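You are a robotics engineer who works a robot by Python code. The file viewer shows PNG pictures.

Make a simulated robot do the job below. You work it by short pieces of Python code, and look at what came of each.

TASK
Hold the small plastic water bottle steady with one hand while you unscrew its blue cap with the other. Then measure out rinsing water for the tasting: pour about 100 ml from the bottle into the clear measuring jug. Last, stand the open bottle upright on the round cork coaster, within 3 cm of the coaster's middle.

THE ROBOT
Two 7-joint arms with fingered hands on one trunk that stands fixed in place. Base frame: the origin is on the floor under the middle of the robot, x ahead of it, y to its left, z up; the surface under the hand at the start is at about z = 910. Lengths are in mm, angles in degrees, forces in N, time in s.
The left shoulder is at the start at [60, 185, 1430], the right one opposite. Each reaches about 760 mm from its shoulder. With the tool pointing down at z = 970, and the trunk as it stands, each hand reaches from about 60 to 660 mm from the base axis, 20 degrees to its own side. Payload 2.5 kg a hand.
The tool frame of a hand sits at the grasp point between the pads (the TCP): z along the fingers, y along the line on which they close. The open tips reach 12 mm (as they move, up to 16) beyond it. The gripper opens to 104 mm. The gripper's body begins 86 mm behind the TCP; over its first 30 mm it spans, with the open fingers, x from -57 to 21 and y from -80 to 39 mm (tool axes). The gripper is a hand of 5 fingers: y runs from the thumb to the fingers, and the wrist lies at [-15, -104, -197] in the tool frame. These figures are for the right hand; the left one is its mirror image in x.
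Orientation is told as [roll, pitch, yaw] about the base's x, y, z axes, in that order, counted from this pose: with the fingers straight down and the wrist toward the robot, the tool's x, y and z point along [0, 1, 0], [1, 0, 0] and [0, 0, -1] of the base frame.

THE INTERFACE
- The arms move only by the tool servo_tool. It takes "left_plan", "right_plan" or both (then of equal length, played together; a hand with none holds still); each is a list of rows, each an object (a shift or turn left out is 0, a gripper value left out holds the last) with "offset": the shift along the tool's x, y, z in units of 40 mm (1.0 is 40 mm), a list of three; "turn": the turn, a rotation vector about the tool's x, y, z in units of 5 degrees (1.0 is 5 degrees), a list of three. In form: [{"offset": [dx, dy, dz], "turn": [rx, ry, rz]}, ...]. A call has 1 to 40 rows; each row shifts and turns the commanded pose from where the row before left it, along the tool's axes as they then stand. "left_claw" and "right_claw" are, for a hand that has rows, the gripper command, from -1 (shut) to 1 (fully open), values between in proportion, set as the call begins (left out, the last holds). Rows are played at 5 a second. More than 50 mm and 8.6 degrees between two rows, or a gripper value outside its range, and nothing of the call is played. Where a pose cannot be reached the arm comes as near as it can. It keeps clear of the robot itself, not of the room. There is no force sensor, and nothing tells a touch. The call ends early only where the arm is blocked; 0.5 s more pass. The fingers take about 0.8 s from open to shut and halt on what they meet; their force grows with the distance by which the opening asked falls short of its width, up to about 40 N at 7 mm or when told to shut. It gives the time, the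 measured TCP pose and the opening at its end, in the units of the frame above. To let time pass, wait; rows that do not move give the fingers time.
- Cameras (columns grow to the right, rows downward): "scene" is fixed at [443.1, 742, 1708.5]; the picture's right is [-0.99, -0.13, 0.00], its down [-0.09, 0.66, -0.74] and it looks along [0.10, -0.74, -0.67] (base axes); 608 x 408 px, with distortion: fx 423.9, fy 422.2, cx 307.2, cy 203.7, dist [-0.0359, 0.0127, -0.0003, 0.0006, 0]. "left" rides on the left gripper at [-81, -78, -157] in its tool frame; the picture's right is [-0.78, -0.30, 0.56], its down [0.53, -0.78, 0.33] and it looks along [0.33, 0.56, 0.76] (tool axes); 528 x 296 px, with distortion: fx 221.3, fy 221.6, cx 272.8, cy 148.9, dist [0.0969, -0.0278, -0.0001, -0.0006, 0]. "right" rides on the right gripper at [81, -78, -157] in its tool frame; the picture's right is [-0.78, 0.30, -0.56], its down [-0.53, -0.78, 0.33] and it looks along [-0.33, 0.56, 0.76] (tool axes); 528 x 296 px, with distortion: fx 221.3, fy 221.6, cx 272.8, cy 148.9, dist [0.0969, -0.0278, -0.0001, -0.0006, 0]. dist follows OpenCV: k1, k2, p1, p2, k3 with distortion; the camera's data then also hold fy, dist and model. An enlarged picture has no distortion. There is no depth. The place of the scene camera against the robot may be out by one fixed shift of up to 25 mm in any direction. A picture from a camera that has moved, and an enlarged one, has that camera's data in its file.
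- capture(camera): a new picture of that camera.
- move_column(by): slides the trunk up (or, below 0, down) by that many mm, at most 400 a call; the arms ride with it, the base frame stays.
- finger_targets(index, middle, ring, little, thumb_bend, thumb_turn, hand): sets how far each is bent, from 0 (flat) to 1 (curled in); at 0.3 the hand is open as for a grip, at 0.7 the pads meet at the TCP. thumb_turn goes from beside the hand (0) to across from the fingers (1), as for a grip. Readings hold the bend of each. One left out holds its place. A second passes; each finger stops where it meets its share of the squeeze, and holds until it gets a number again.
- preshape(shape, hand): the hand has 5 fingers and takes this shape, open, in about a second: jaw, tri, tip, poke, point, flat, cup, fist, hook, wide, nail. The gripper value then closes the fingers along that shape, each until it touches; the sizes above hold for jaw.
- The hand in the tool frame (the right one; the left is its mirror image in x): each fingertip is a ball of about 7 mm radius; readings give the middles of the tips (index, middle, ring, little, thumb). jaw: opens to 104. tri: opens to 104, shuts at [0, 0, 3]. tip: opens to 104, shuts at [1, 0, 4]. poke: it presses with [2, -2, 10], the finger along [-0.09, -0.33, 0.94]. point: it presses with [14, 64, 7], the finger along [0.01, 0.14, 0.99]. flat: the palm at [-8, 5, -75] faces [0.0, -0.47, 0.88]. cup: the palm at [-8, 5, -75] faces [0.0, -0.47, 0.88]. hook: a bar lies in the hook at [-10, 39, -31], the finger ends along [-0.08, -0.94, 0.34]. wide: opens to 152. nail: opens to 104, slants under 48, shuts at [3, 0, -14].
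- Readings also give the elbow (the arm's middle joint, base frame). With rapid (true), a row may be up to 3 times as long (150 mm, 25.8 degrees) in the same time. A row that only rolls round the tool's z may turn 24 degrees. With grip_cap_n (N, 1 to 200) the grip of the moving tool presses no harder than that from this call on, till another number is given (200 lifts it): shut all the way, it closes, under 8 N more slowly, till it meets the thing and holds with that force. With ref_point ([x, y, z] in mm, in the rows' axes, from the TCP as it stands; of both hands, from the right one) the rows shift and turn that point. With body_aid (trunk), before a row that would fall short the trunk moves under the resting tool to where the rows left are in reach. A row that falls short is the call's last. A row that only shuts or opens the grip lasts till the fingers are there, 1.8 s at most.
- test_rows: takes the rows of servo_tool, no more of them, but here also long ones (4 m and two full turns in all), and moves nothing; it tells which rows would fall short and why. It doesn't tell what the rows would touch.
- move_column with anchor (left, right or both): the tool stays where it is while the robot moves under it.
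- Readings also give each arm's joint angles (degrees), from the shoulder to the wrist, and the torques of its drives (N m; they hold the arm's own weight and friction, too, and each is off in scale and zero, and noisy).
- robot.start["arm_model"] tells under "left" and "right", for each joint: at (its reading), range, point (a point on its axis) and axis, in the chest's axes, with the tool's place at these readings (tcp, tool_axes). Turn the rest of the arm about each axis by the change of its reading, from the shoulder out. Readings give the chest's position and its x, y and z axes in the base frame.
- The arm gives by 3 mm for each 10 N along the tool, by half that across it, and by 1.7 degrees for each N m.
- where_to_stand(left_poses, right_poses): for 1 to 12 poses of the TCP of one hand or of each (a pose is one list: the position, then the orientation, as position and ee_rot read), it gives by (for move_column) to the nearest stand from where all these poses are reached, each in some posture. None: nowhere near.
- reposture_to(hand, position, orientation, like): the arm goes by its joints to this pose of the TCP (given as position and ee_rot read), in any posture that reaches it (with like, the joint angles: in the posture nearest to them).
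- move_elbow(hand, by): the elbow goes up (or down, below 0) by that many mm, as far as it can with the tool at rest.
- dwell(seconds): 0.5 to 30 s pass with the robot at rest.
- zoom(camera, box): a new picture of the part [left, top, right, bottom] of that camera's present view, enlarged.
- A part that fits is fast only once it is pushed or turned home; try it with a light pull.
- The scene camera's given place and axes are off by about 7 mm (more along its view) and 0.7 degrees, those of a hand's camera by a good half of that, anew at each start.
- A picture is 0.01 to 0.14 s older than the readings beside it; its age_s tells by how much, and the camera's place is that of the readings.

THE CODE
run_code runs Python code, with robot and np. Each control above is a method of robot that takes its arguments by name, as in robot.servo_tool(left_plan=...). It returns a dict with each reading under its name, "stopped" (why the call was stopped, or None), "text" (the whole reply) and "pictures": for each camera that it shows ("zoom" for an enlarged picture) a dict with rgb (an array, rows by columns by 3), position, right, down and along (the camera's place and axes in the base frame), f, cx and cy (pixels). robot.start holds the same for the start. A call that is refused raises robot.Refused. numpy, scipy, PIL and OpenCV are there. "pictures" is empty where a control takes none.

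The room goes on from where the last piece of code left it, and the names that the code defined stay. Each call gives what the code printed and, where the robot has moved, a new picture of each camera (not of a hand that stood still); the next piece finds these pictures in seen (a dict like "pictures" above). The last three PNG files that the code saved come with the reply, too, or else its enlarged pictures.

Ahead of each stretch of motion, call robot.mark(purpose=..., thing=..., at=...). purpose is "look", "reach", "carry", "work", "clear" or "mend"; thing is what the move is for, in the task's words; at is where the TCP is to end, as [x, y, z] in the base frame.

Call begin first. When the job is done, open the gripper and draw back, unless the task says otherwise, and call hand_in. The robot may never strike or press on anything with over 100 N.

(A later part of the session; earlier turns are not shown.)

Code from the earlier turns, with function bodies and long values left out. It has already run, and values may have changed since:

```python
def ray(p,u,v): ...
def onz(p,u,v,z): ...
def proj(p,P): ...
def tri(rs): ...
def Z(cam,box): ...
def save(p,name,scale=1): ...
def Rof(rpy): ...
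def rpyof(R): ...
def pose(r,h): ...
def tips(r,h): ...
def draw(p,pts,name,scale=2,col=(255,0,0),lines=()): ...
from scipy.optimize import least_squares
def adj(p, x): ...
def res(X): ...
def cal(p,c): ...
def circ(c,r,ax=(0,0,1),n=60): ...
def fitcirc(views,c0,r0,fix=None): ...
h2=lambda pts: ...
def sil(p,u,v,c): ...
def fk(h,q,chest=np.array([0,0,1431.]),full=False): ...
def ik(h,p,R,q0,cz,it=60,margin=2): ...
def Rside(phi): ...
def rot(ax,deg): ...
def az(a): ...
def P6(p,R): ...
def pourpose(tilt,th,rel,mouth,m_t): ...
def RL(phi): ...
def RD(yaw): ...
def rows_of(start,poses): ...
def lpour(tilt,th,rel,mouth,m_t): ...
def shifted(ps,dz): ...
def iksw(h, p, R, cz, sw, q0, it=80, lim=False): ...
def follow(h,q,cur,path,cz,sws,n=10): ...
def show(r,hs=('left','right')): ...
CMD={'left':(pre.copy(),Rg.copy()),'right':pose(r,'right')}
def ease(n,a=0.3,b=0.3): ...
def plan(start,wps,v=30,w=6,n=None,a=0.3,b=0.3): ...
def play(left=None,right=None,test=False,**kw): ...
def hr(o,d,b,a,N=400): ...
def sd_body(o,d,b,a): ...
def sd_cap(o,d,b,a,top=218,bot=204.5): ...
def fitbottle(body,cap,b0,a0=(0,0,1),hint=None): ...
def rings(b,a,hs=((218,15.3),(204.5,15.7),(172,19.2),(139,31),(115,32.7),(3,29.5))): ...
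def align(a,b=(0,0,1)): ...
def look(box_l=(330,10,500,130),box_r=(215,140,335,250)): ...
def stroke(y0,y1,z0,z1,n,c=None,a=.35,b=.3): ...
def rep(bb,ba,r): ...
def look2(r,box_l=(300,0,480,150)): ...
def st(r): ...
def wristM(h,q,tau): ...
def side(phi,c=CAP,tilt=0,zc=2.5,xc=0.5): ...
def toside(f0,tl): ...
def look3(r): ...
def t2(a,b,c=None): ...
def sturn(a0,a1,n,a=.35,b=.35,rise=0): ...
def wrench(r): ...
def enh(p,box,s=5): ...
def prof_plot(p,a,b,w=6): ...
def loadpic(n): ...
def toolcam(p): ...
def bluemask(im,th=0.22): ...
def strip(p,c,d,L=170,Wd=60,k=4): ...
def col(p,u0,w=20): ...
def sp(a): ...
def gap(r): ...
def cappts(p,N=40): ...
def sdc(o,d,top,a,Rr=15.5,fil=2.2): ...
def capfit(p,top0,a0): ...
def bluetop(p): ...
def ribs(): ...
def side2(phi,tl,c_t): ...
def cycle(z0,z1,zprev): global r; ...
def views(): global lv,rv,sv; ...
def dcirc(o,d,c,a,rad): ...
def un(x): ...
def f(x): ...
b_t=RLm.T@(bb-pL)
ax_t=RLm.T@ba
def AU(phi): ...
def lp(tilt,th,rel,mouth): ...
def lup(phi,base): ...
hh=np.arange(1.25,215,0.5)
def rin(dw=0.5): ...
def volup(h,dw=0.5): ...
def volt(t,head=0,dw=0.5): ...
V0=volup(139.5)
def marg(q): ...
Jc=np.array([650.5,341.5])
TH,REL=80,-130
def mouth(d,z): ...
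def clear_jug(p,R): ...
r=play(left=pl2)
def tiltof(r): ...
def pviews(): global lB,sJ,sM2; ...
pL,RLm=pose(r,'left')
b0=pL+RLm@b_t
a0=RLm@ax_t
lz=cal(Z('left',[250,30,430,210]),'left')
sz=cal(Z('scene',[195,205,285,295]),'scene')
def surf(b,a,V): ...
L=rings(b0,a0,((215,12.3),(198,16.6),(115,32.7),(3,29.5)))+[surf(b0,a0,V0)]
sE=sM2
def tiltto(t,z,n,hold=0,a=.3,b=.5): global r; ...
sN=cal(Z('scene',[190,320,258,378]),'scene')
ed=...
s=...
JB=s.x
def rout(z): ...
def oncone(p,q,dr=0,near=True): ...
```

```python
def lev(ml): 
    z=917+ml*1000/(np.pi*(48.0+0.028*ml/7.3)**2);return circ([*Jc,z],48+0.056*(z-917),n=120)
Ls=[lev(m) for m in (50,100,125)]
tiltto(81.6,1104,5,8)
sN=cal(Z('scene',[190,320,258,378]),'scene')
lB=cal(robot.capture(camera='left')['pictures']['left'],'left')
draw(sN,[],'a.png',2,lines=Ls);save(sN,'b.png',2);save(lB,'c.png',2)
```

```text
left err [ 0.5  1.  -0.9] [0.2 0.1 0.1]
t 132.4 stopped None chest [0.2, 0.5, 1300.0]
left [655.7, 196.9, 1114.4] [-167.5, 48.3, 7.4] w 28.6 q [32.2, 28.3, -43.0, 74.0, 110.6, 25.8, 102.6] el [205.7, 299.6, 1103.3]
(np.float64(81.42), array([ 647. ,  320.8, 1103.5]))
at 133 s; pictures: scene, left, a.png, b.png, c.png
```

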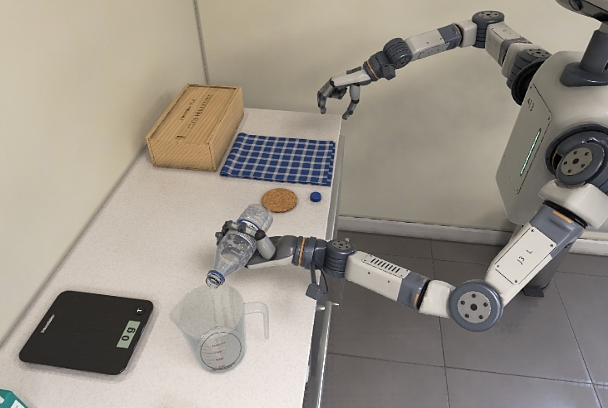

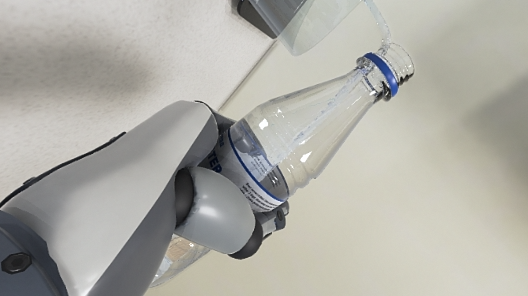

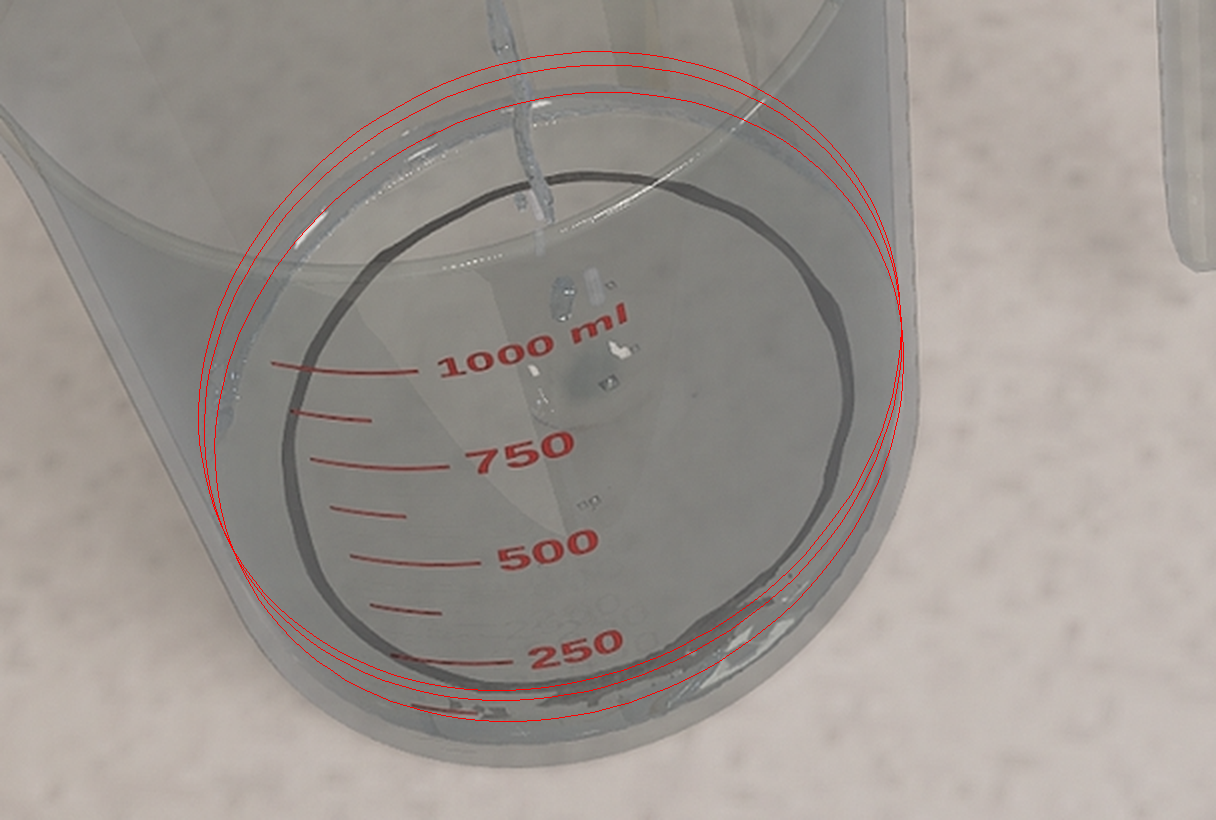

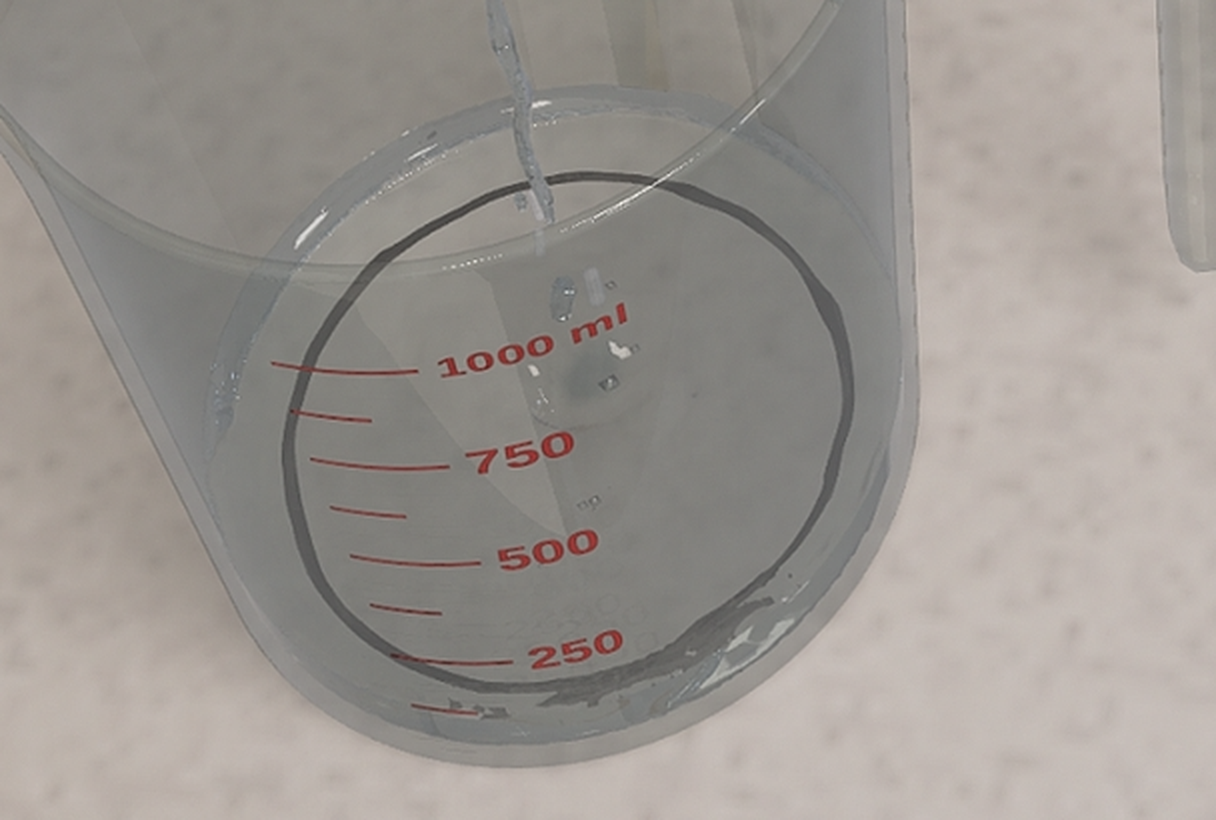

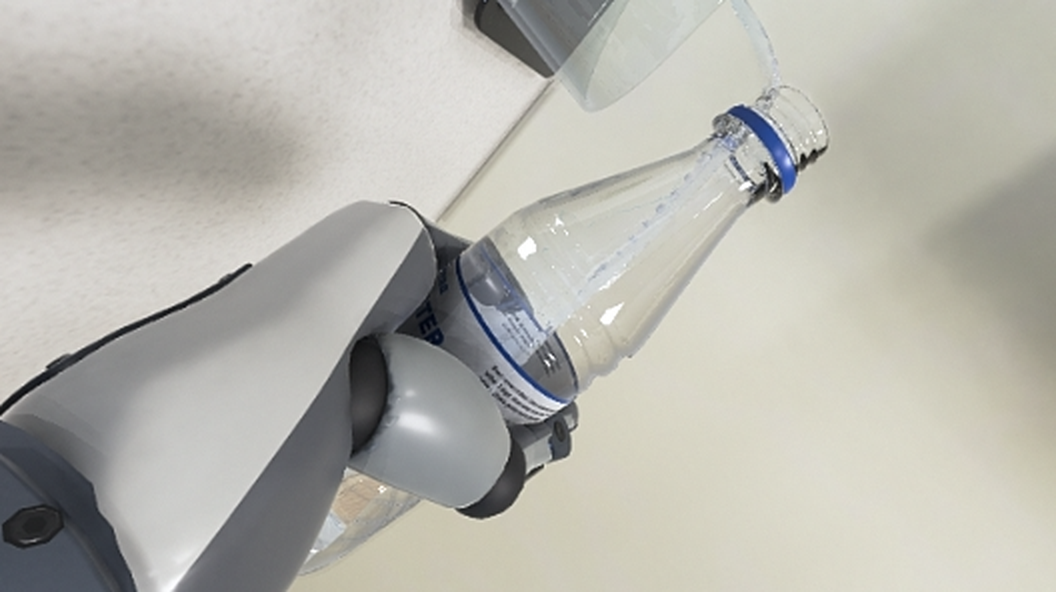

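```python
sN=cal(Z('scene',[190,320,258,378]),'scene')
lB=cal(robot.capture(camera='left')['pictures']['left'],'left')
draw(sN,[],'a.png',2,lines=Ls);save(sN,'b.png',2);save(lB,'c.png',2)
```

```text
at 137 s; pictures: a.png, b.png, c.png
```

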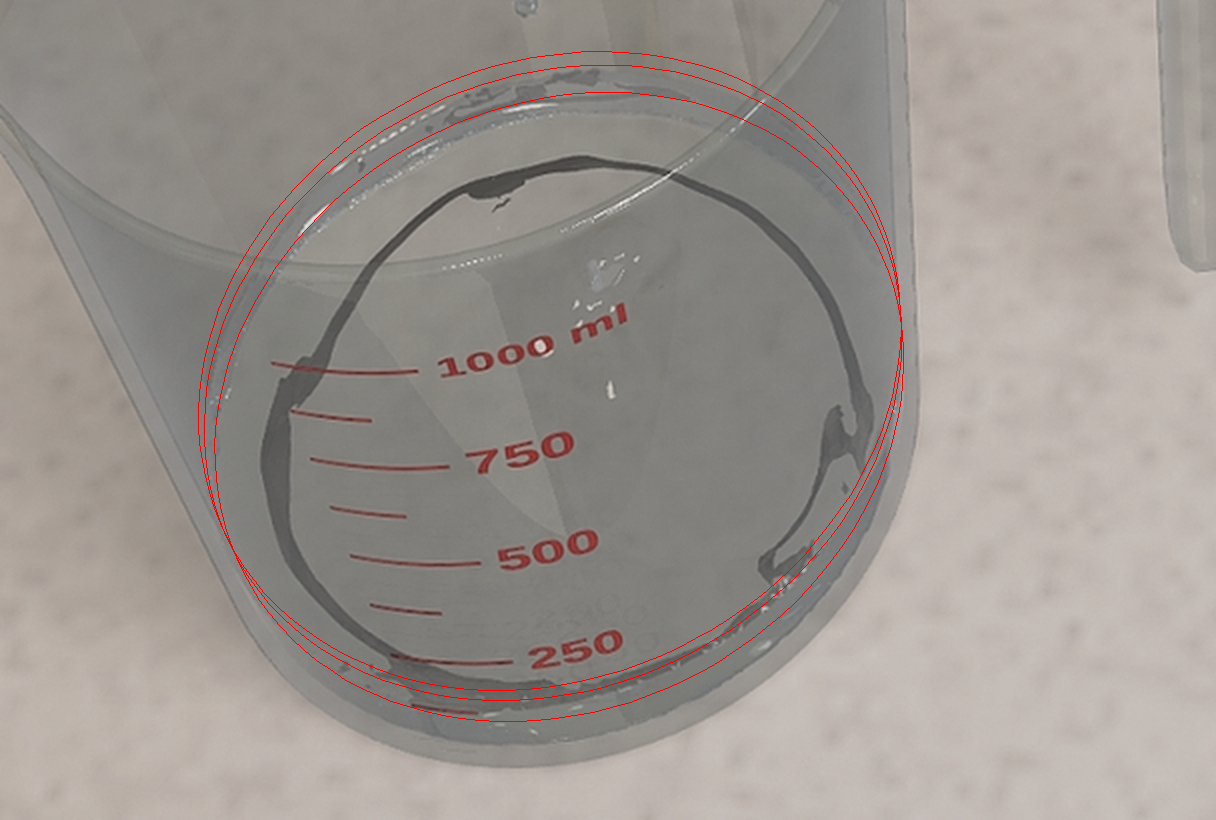

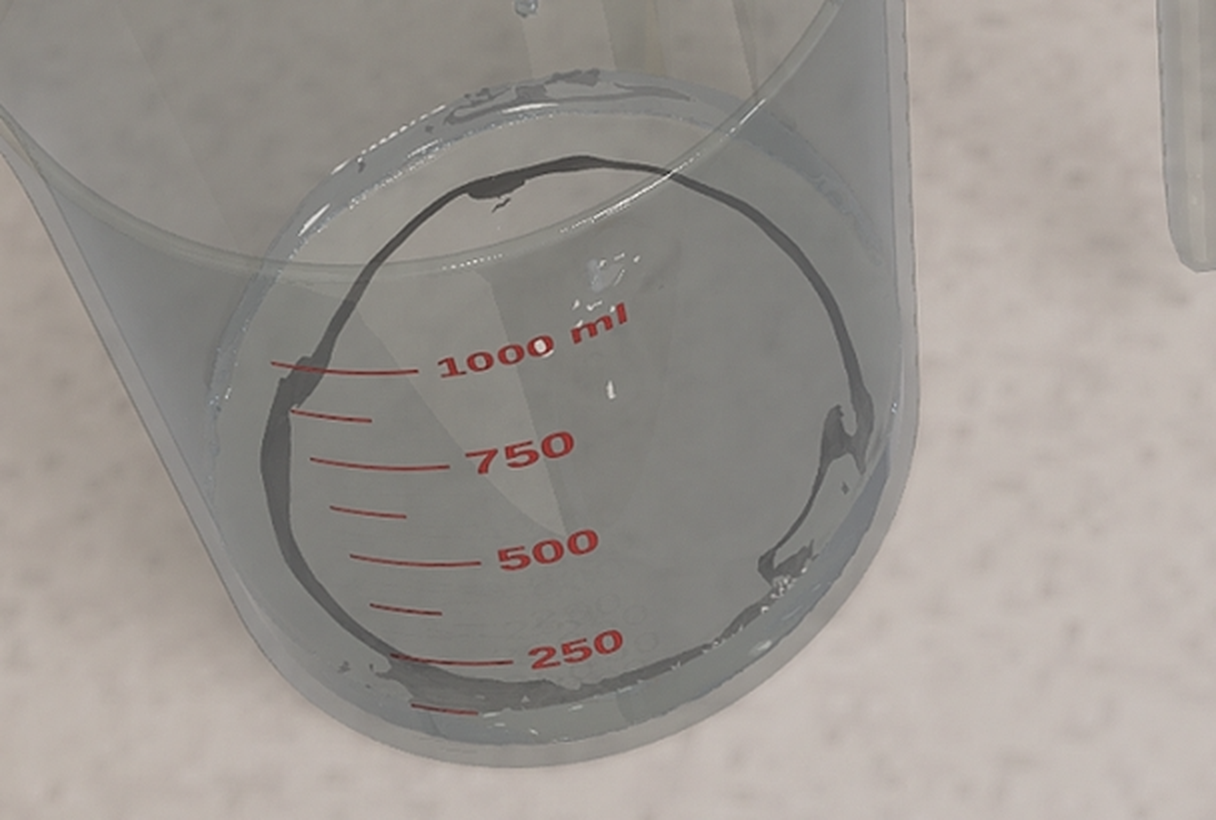

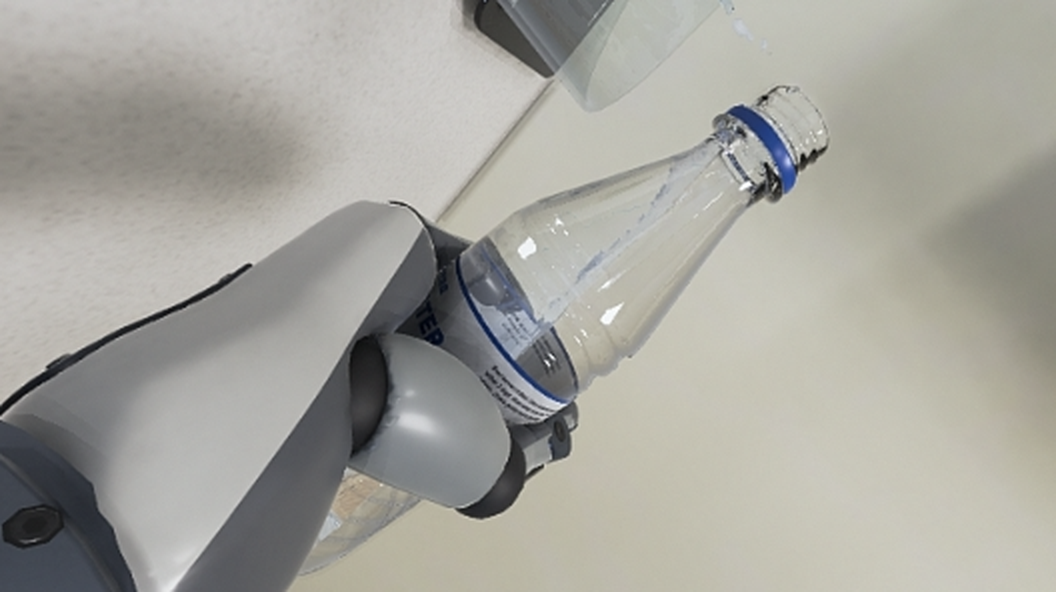

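```python
sN=cal(Z('scene',[190,320,258,378]),'scene')
lB=cal(robot.capture(camera='left')['pictures']['left'],'left')
draw(sN,[],'a.png',2,lines=Ls[1:2]);save(sN,'b.png',2);save(lB,'c.png',2)
```

```text
at 141 s; pictures: a.png, b.png, c.png
```

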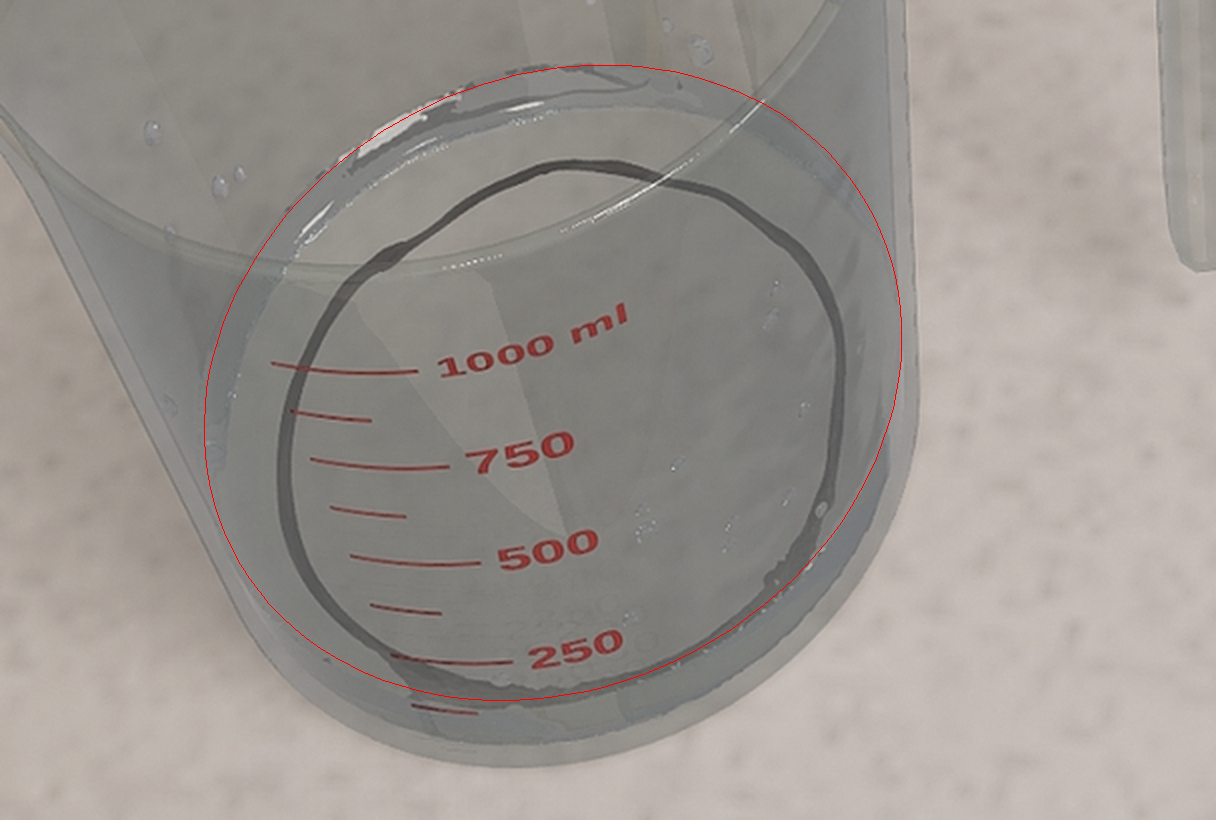

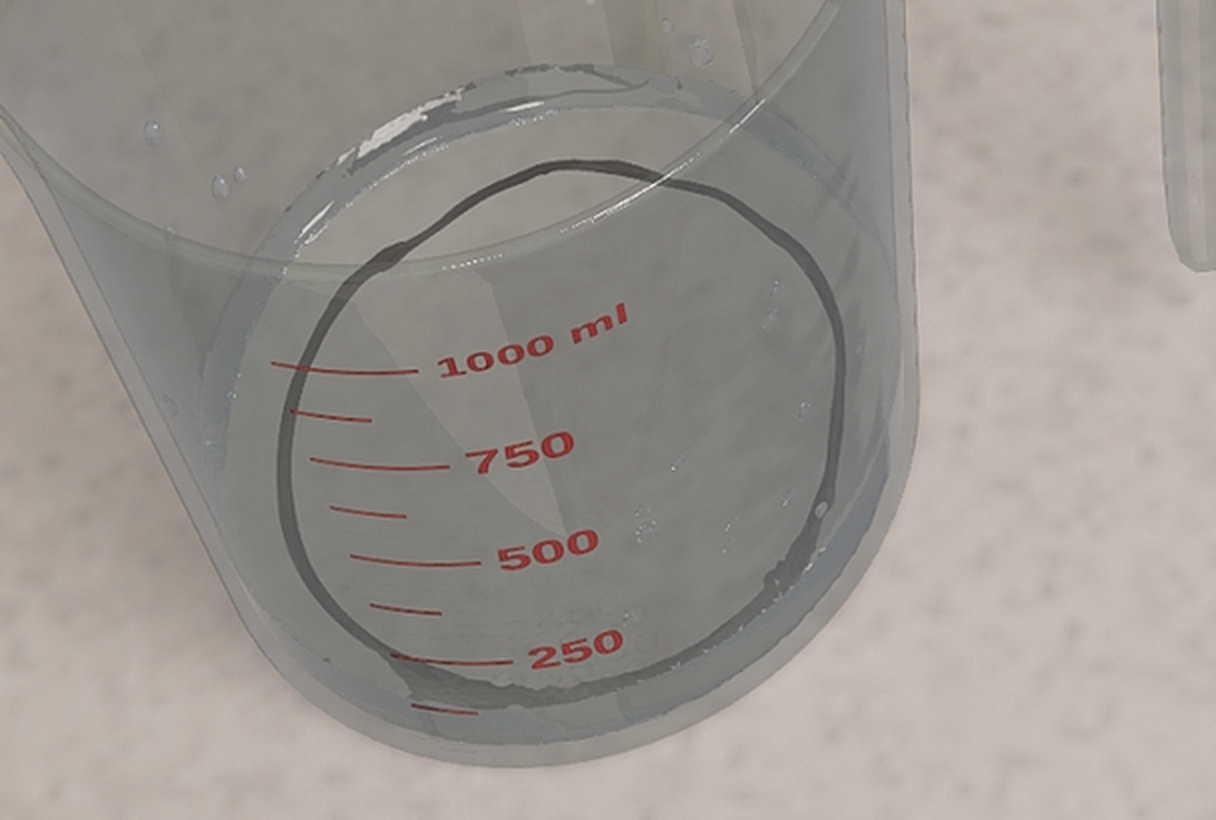

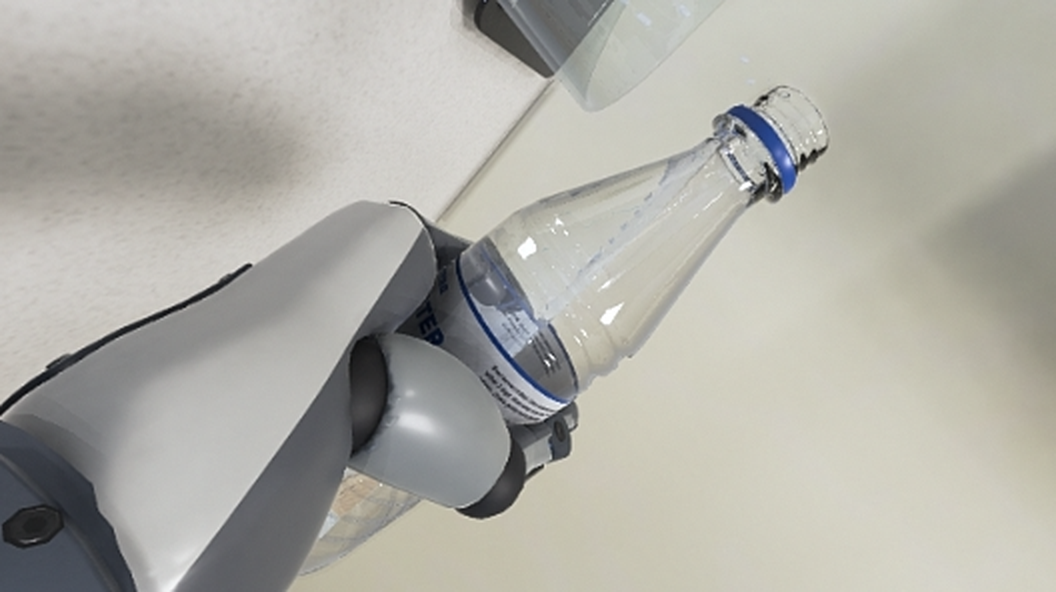

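```python
pb=plan(CMD['left'],[lp(70,TH,REL,mouth(22,1113)),lp(50,TH,REL,mouth(42,1133)),lp(15,TH,REL,mouth(125,1175))],n=14,a=.3,b=.35)
robot.mark(purpose='work',thing='water bottle, end the pour',at=list(map(float,pb[-1][0].round())))
print([clear_jug(*x) for x in pb])
r=play(left=pb);print(tiltof(r));st(r)
```

```text
[(np.float64(20.1), 1038), (np.float64(18.3), 1028), (np.float64(16.1), 1015), (np.float64(14.6), 1000), (np.float64(14.7), 987), (np.float64(17.2), 975), (np.float64(21.5), 968), (np.float64(26.7), 962), (np.float64(33.0), 958), (np.float64(40.7), 956), (np.float64(48.4), 956), (np.float64(55.1), 957), (np.float64(59.5), 958), (np.float64(61.0), 959)]
left err [ 1.3 -1.1 -0.4] [ 0.1  0.3 -0. ]
t 144.3 stopped None chest [0.2, -0.3, 1297.8]
left [649.4, 154.7, 1068.5] [-105.5, 6.8, 40.1] w 28.6 q [37.3, 30.0, -55.9, 60.0, 75.2, 30.3, 81.3] el [213.9, 302.5, 1110.2]
(np.float64(14.9), array([ 630.6,  217. , 1174.9]))
 Rtips [[8.0, 30.2, 4.5], [-8.2, 29.8, 3.8], [0.1, -31.6, 3.0]] 
 Ltips [[-4.5, 19.8, 1.1], [11.2, 8.4, -1.7], [27.5, 12.1, -1.9], [42.5, 24.1, -12.1], [-2.0, -15.4, -1.0]] 28.6 [649.4, 154.7, 1068.5] [-105.5, 6.8, 40.1] 
 tq [5.83, -0.04, 4.16, 0.07, -0.22, -0.52, 0.07] [11.15, 2.62, 4.01, 4.12, -0.33, 1.58, -0.06]
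at 144 s; pictures: scene, left
```

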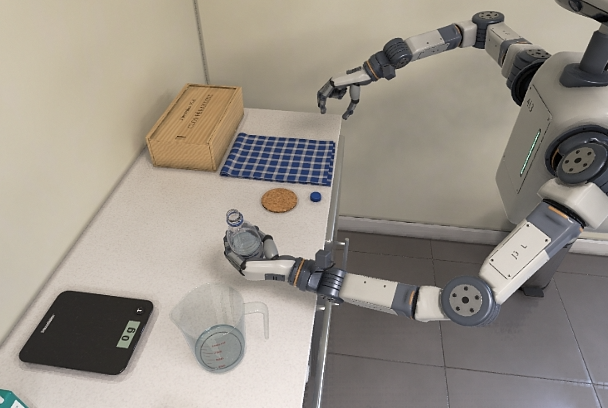

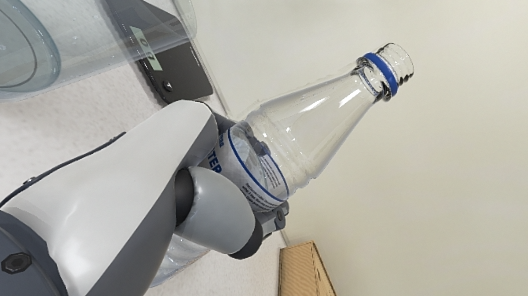

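```python
sN=cal(Z('scene',[190,320,258,378]),'scene')
lz=cal(Z('left',[0,0,170,110]),'left');sJ=cal(Z('scene',[150,195,300,385]),'scene')
draw(sN,[],'a.png',2,lines=Ls[1:2]);save(sN,'b.png',2);save(sJ,'c.png',2)
```

```text
at 144 s; pictures: a.png, b.png, c.png
```

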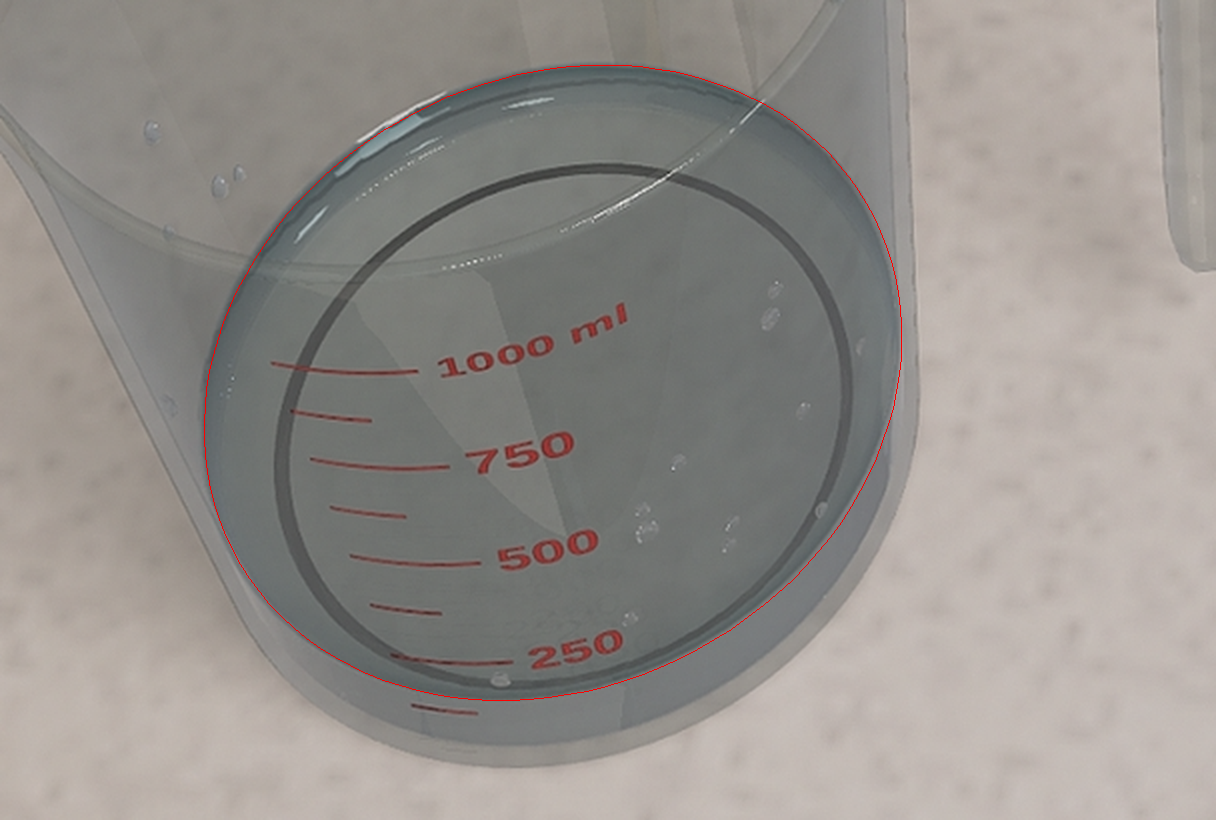

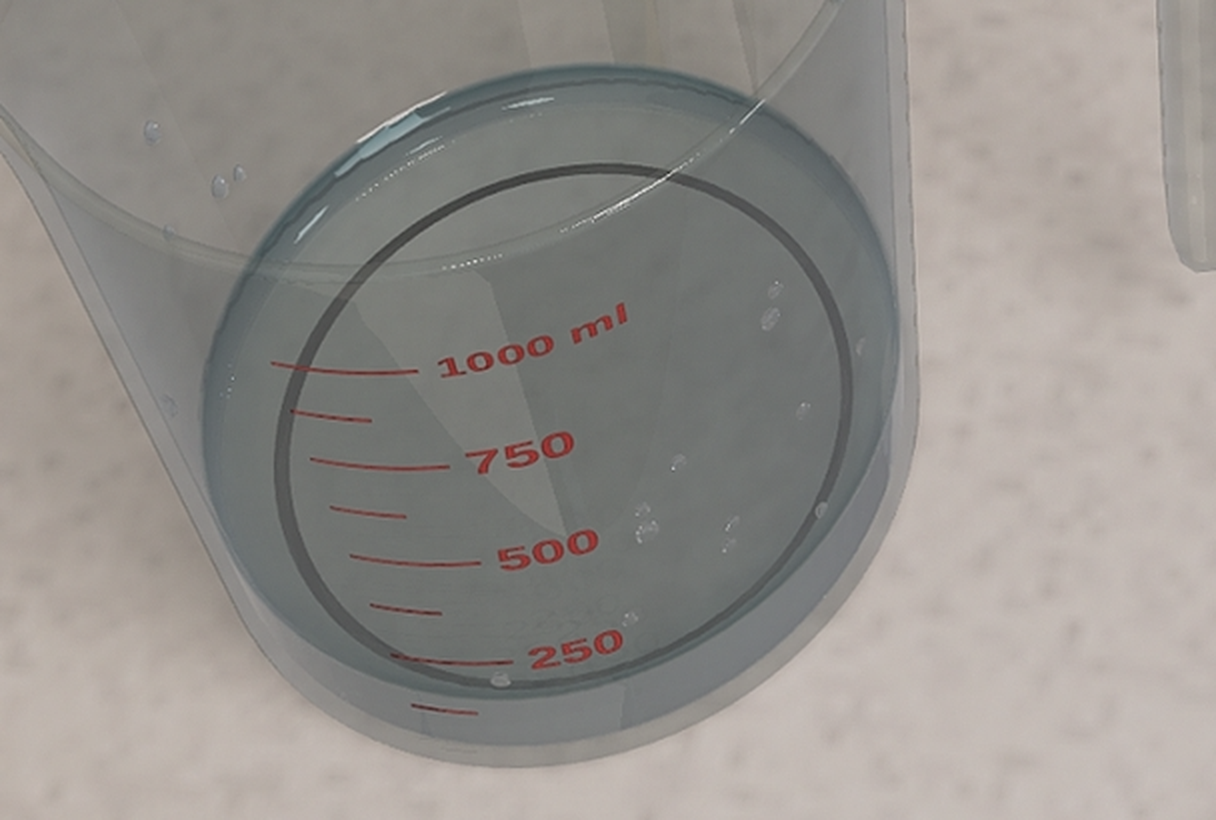

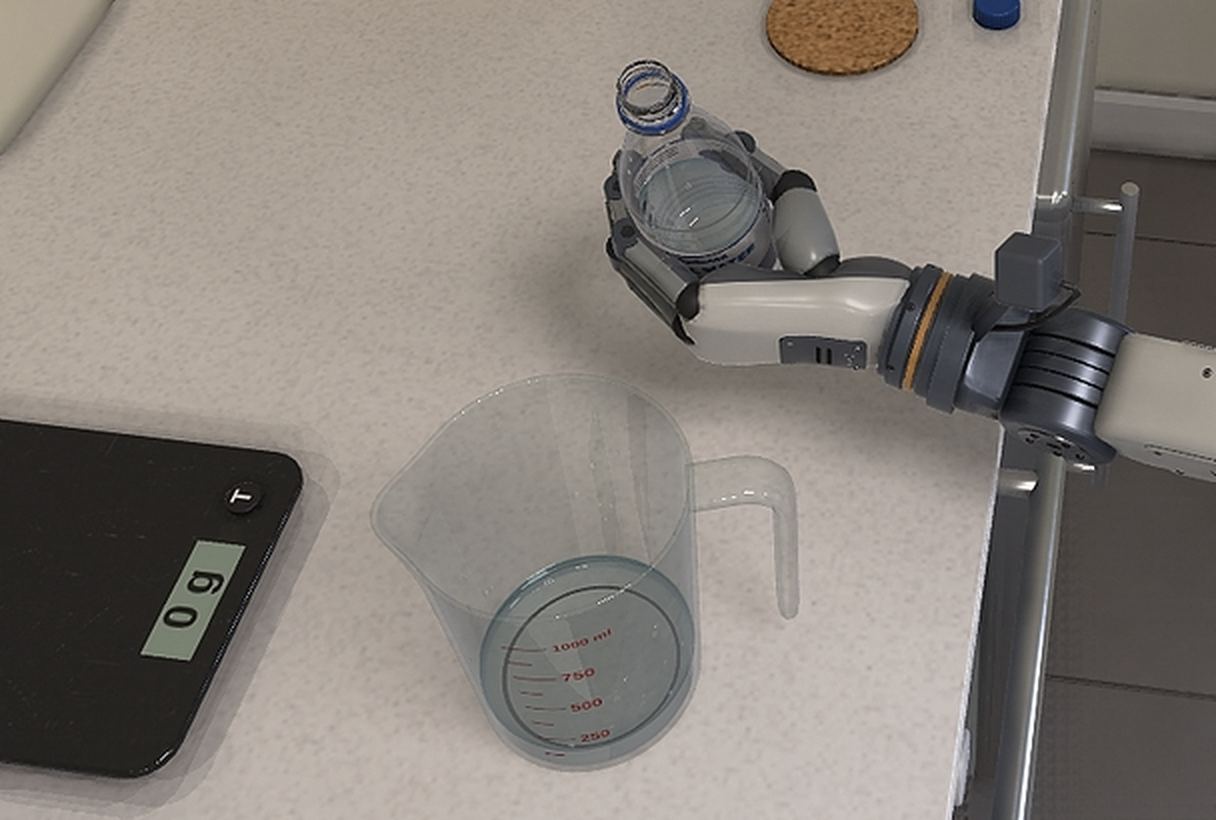

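```python
draw(lz,[],'a.png',2,lines=[lev(0),lev(100)]);save(lz,'b.png',2)
qL=np.array(r['left_joint angles'])
for cz in (1298,1270,1250,1230):
  for phi in (-35,-42,-50,-58):
    q=qL.copy();em=0
    for p,R in plan(CMD['left'],[lup(phi,[616,-121,945]),lup(phi,[616,-121,915])],n=12,a=.01,b=.01):
        q,e,el=ik('left',p,R,q,cz);em=max(em,e)
    print(cz,phi,round(em,1),round(marg(q)),q.round(),el.round(),(p+R@[15,-104,-197]).round())
p,R=lup(-50,[616,-121,915]);print(robot.where_to_stand(left_poses=[list(map(float,np.r_[p,rpyof(R)]))])['text'])
```

```text
1298 -35 40.6 2 [ 50. -21. -90.  19. 124.  53.  38.] [ 248.   70. 1142.] [ 431. -119.  968.]
1298 -42 32.3 2 [ 50. -21. -90.  16. 116.  49.  45.] [ 248.   70. 1141.] [433. -97. 968.]
1298 -50 25.3 2 [ 50. -21. -90.  12. 105.  44.  56.] [ 248.   70. 1141.] [438. -71. 968.]
1298 -58 36.5 9 [ 50. -14. -82.  19.  88.  41.  64.] [ 252.   70. 1146.] [447. -47. 968.]
1270 -35 29.8 2 [ 52. -21. -90.  21. 126.  55.  35.] [ 254.   70. 1120.] [ 431. -119.  968.]
1270 -42 20.9 2 [ 52. -21. -90.  18. 119.  50.  43.] [ 253.   70. 1120.] [433. -97. 968.]
1270 -50 13.2 2 [ 52. -21. -90.  14. 107.  45.  54.] [ 253.   70. 1120.] [438. -71. 968.]
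1270 -58 8.9 2 [ 51. -21. -79.   9.  80.  40.  70.] [ 254.   70. 1120.] [447. -47. 968.]
1250 -35 22.7 2 [ 54. -21. -90.  23. 128.  56.  33.] [ 258.   70. 1106.] [ 431. -119.  968.]
1250 -42 13.2 2 [ 54. -21. -90.  20. 121.  51.  41.] [ 257.   70. 1105.] [433. -97. 968.]
1250 -50 5.0 2 [ 54. -21. -90.  15. 109.  45.  53.] [ 257.   70. 1104.] [438. -71. 968.]
1250 -58 0.4 2 [ 52. -21. -71.  11.  74.  39.  69.] [ 257.   71. 1104.] [447. -47. 968.]
1230 -35 16.0 2 [ 56. -21. -90.  25. 130.  58.  31.] [ 262.   70. 1091.] [ 431. -119.  968.]
1230 -42 6.0 2 [ 55. -21. -90.  21. 123.  52.  39.] [ 261.   70. 1090.] [433. -97. 968.]
1230 -50 0.3 4 [ 49. -19. -62.  24.  86.  40.  44.] [ 254.   82. 1072.] [438. -71. 968.]
1230 -58 0.2 10 [ 49. -13. -65.  31.  82.  34.  51.] [ 260.  107. 1065.] [447. -47. 968.]
by: -300.0
at 144 s; pictures: scene, a.png, b.png
```

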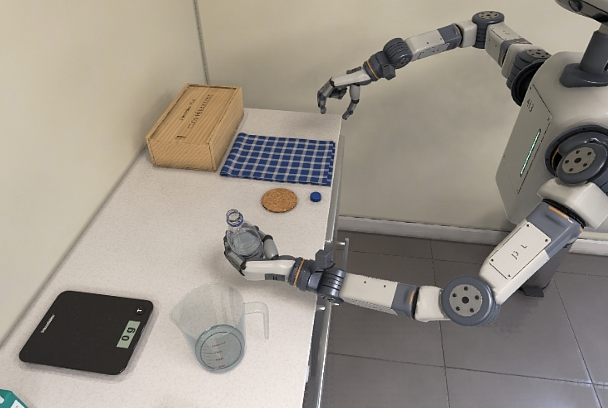

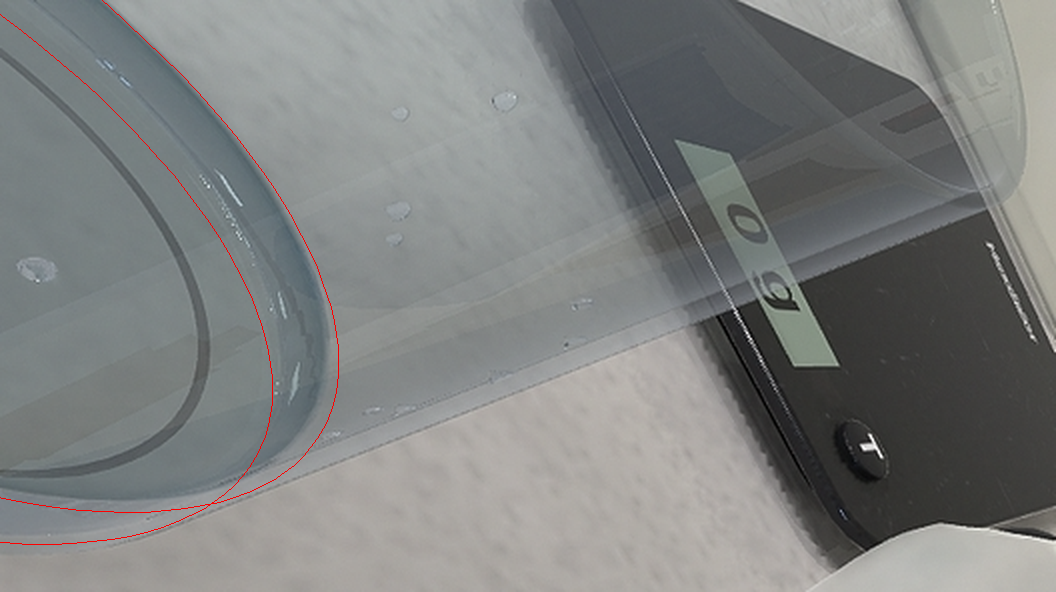

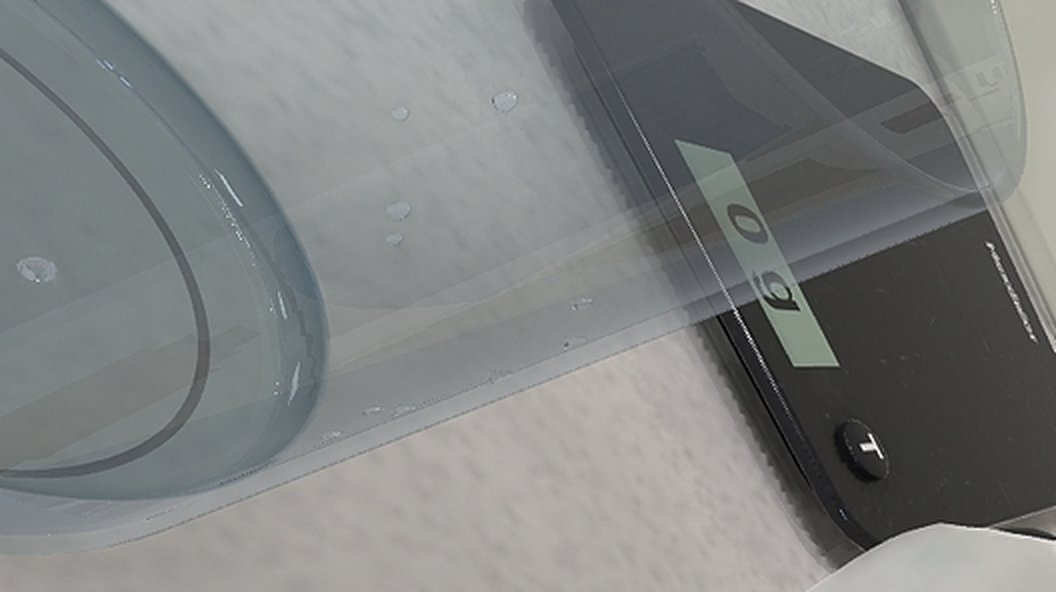

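```python
for D in (70,100,130):
  for phi in (-52,-60):
    ps=plan(CMD['left'],[lup(phi,[612,-40,925+D]),lup(phi,[616,-121,925+D]),lup(phi,[616,-121,915+D])],n=16,a=.3,b=.3)
    t=robot.test_rows(left_plan=rows_of(CMD['left'],ps))['text'].split('\n')[0]
    q=qL.copy()
    for p,R in ps: q,e,el=ik('left',p,R,q,1298)
    print(D,phi,t[:200],'|',q.round(),round(marg(q)),el.round())
```

```text
70 -52 every row is in reach | [ 47. -17. -56.  28.  80.  37.  44.] 6 [ 252.   89. 1133.]
70 -60 every row is in reach | [ 48. -12. -61.  33.  75.  31.  54.] 11 [ 259.  112. 1130.]
100 -52 every row is in reach | [ 45. -13. -53.  42.  90.  33.  28.] 10 [ 251.  106. 1123.]
100 -60 every row is in reach | [ 46.  -9. -56.  45.  85.  26.  38.] 14 [ 257.  127. 1122.]
130 -52 every row is in reach | [ 46. -11. -54.  50. 103.  33.  15.] 12 [ 255.  118. 1123.]
130 -60 every row is in reach | [ 46.  -7. -55.  53. 100.  25.  22.] 16 [ 260.  137. 1122.]
at 144 s; pictures: scene
```

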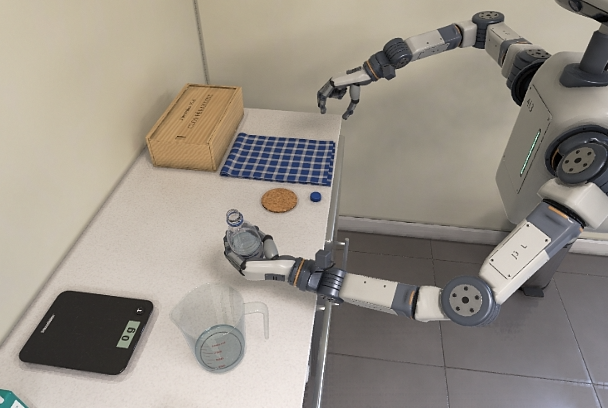

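```python
PHI=-57;D=85
ps=plan(CMD['left'],[lup(-55,[612,-10,1005]),lup(PHI,[616,-121,930+D])],n=14,a=.35,b=.5)
t=play(left=ps,test=True)
if 'every row' in t:
    robot.mark(purpose='carry',thing='water bottle onto the cork coaster',at=list(map(float,lup(PHI,[616,-121,915])[0].round())))
    r=play(left=ps)
    if r['stopped'] is None:
        r=robot.move_column(by=-D);show(r)
        for h in CMD: CMD[h]=(CMD[h][0]-[0,0,D],CMD[h][1]);print(h,(pose(r,h)[0]-CMD[h][0]).round(1))
    pL,RLm=pose(r,'left');b0=pL+RLm@b_t;a0=RLm@ax_t;print(b0,a0)
    sB=cal(Z('scene',[235,120,335,225]),'scene');rB=cal(robot.capture(camera='right')['pictures']['right'],'right');lB=cal(robot.capture(camera='left')['pictures']['left'],'left')
    L=rings(b0,a0,((215,12.3),(198,16.6),(115,32.7),(3,29.5)))+[circ([616,-121,915],50)]
    draw(sB,[],'a.png',2,lines=L);draw(rB,[],'b.png',2,lines=L);draw(lB,[],'c.png',2,lines=L)
```

```text
14 rows: every row is in reach
left fingertips at the last pose, as now bent (base frame): [[653.0, -147.0, 1119.0], [644.0, -152.0, 1102.0], [649.0, -150.0, 1086.0], [656.0, -136.0, 1070.0], [624.0, -164.0, 1113.0]]
left err [ 2.  -0.3 -1.5] [ 0.1 -0.1  0. ]
t 147.5 stopped None chest [0.4, 0.3, 1299.8]
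left [638.2, -157.6, 1110.9] [-96.2, -5.0, 33.3] w 28.5 q [48.8, -9.3, -63.7, 42.0, 94.9, 32.8, 35.3] el [264.0, 121.8, 1134.8]
t 149.1 stopped None chest [0.0, -0.4, 1214.7]
left [637.8, -156.2, 1027.6] [-96.2, -5.0, 33.4] w 28.5 q [48.9, -8.8, -64.5, 42.8, 96.5, 33.1, 34.5] el [263.7, 125.9, 1051.8]
right [489.3, -300.3, 1015.3] [8.0, -14.8, 0.2] w 47.8 q [92.0, 84.6, -100.7, 113.8, -123.1, 35.2, -132.0] el [105.5, -453.8, 1212.2]
left [1.6 1.1 0.2]
right [-0.7 -0.3  0.3]
[ 617.74961996 -119.81377929  930.17536047] [-0.00228466 -0.00125309  0.99999661]
at 149 s; pictures: scene, right, left, a.png, b.png, c.png
```

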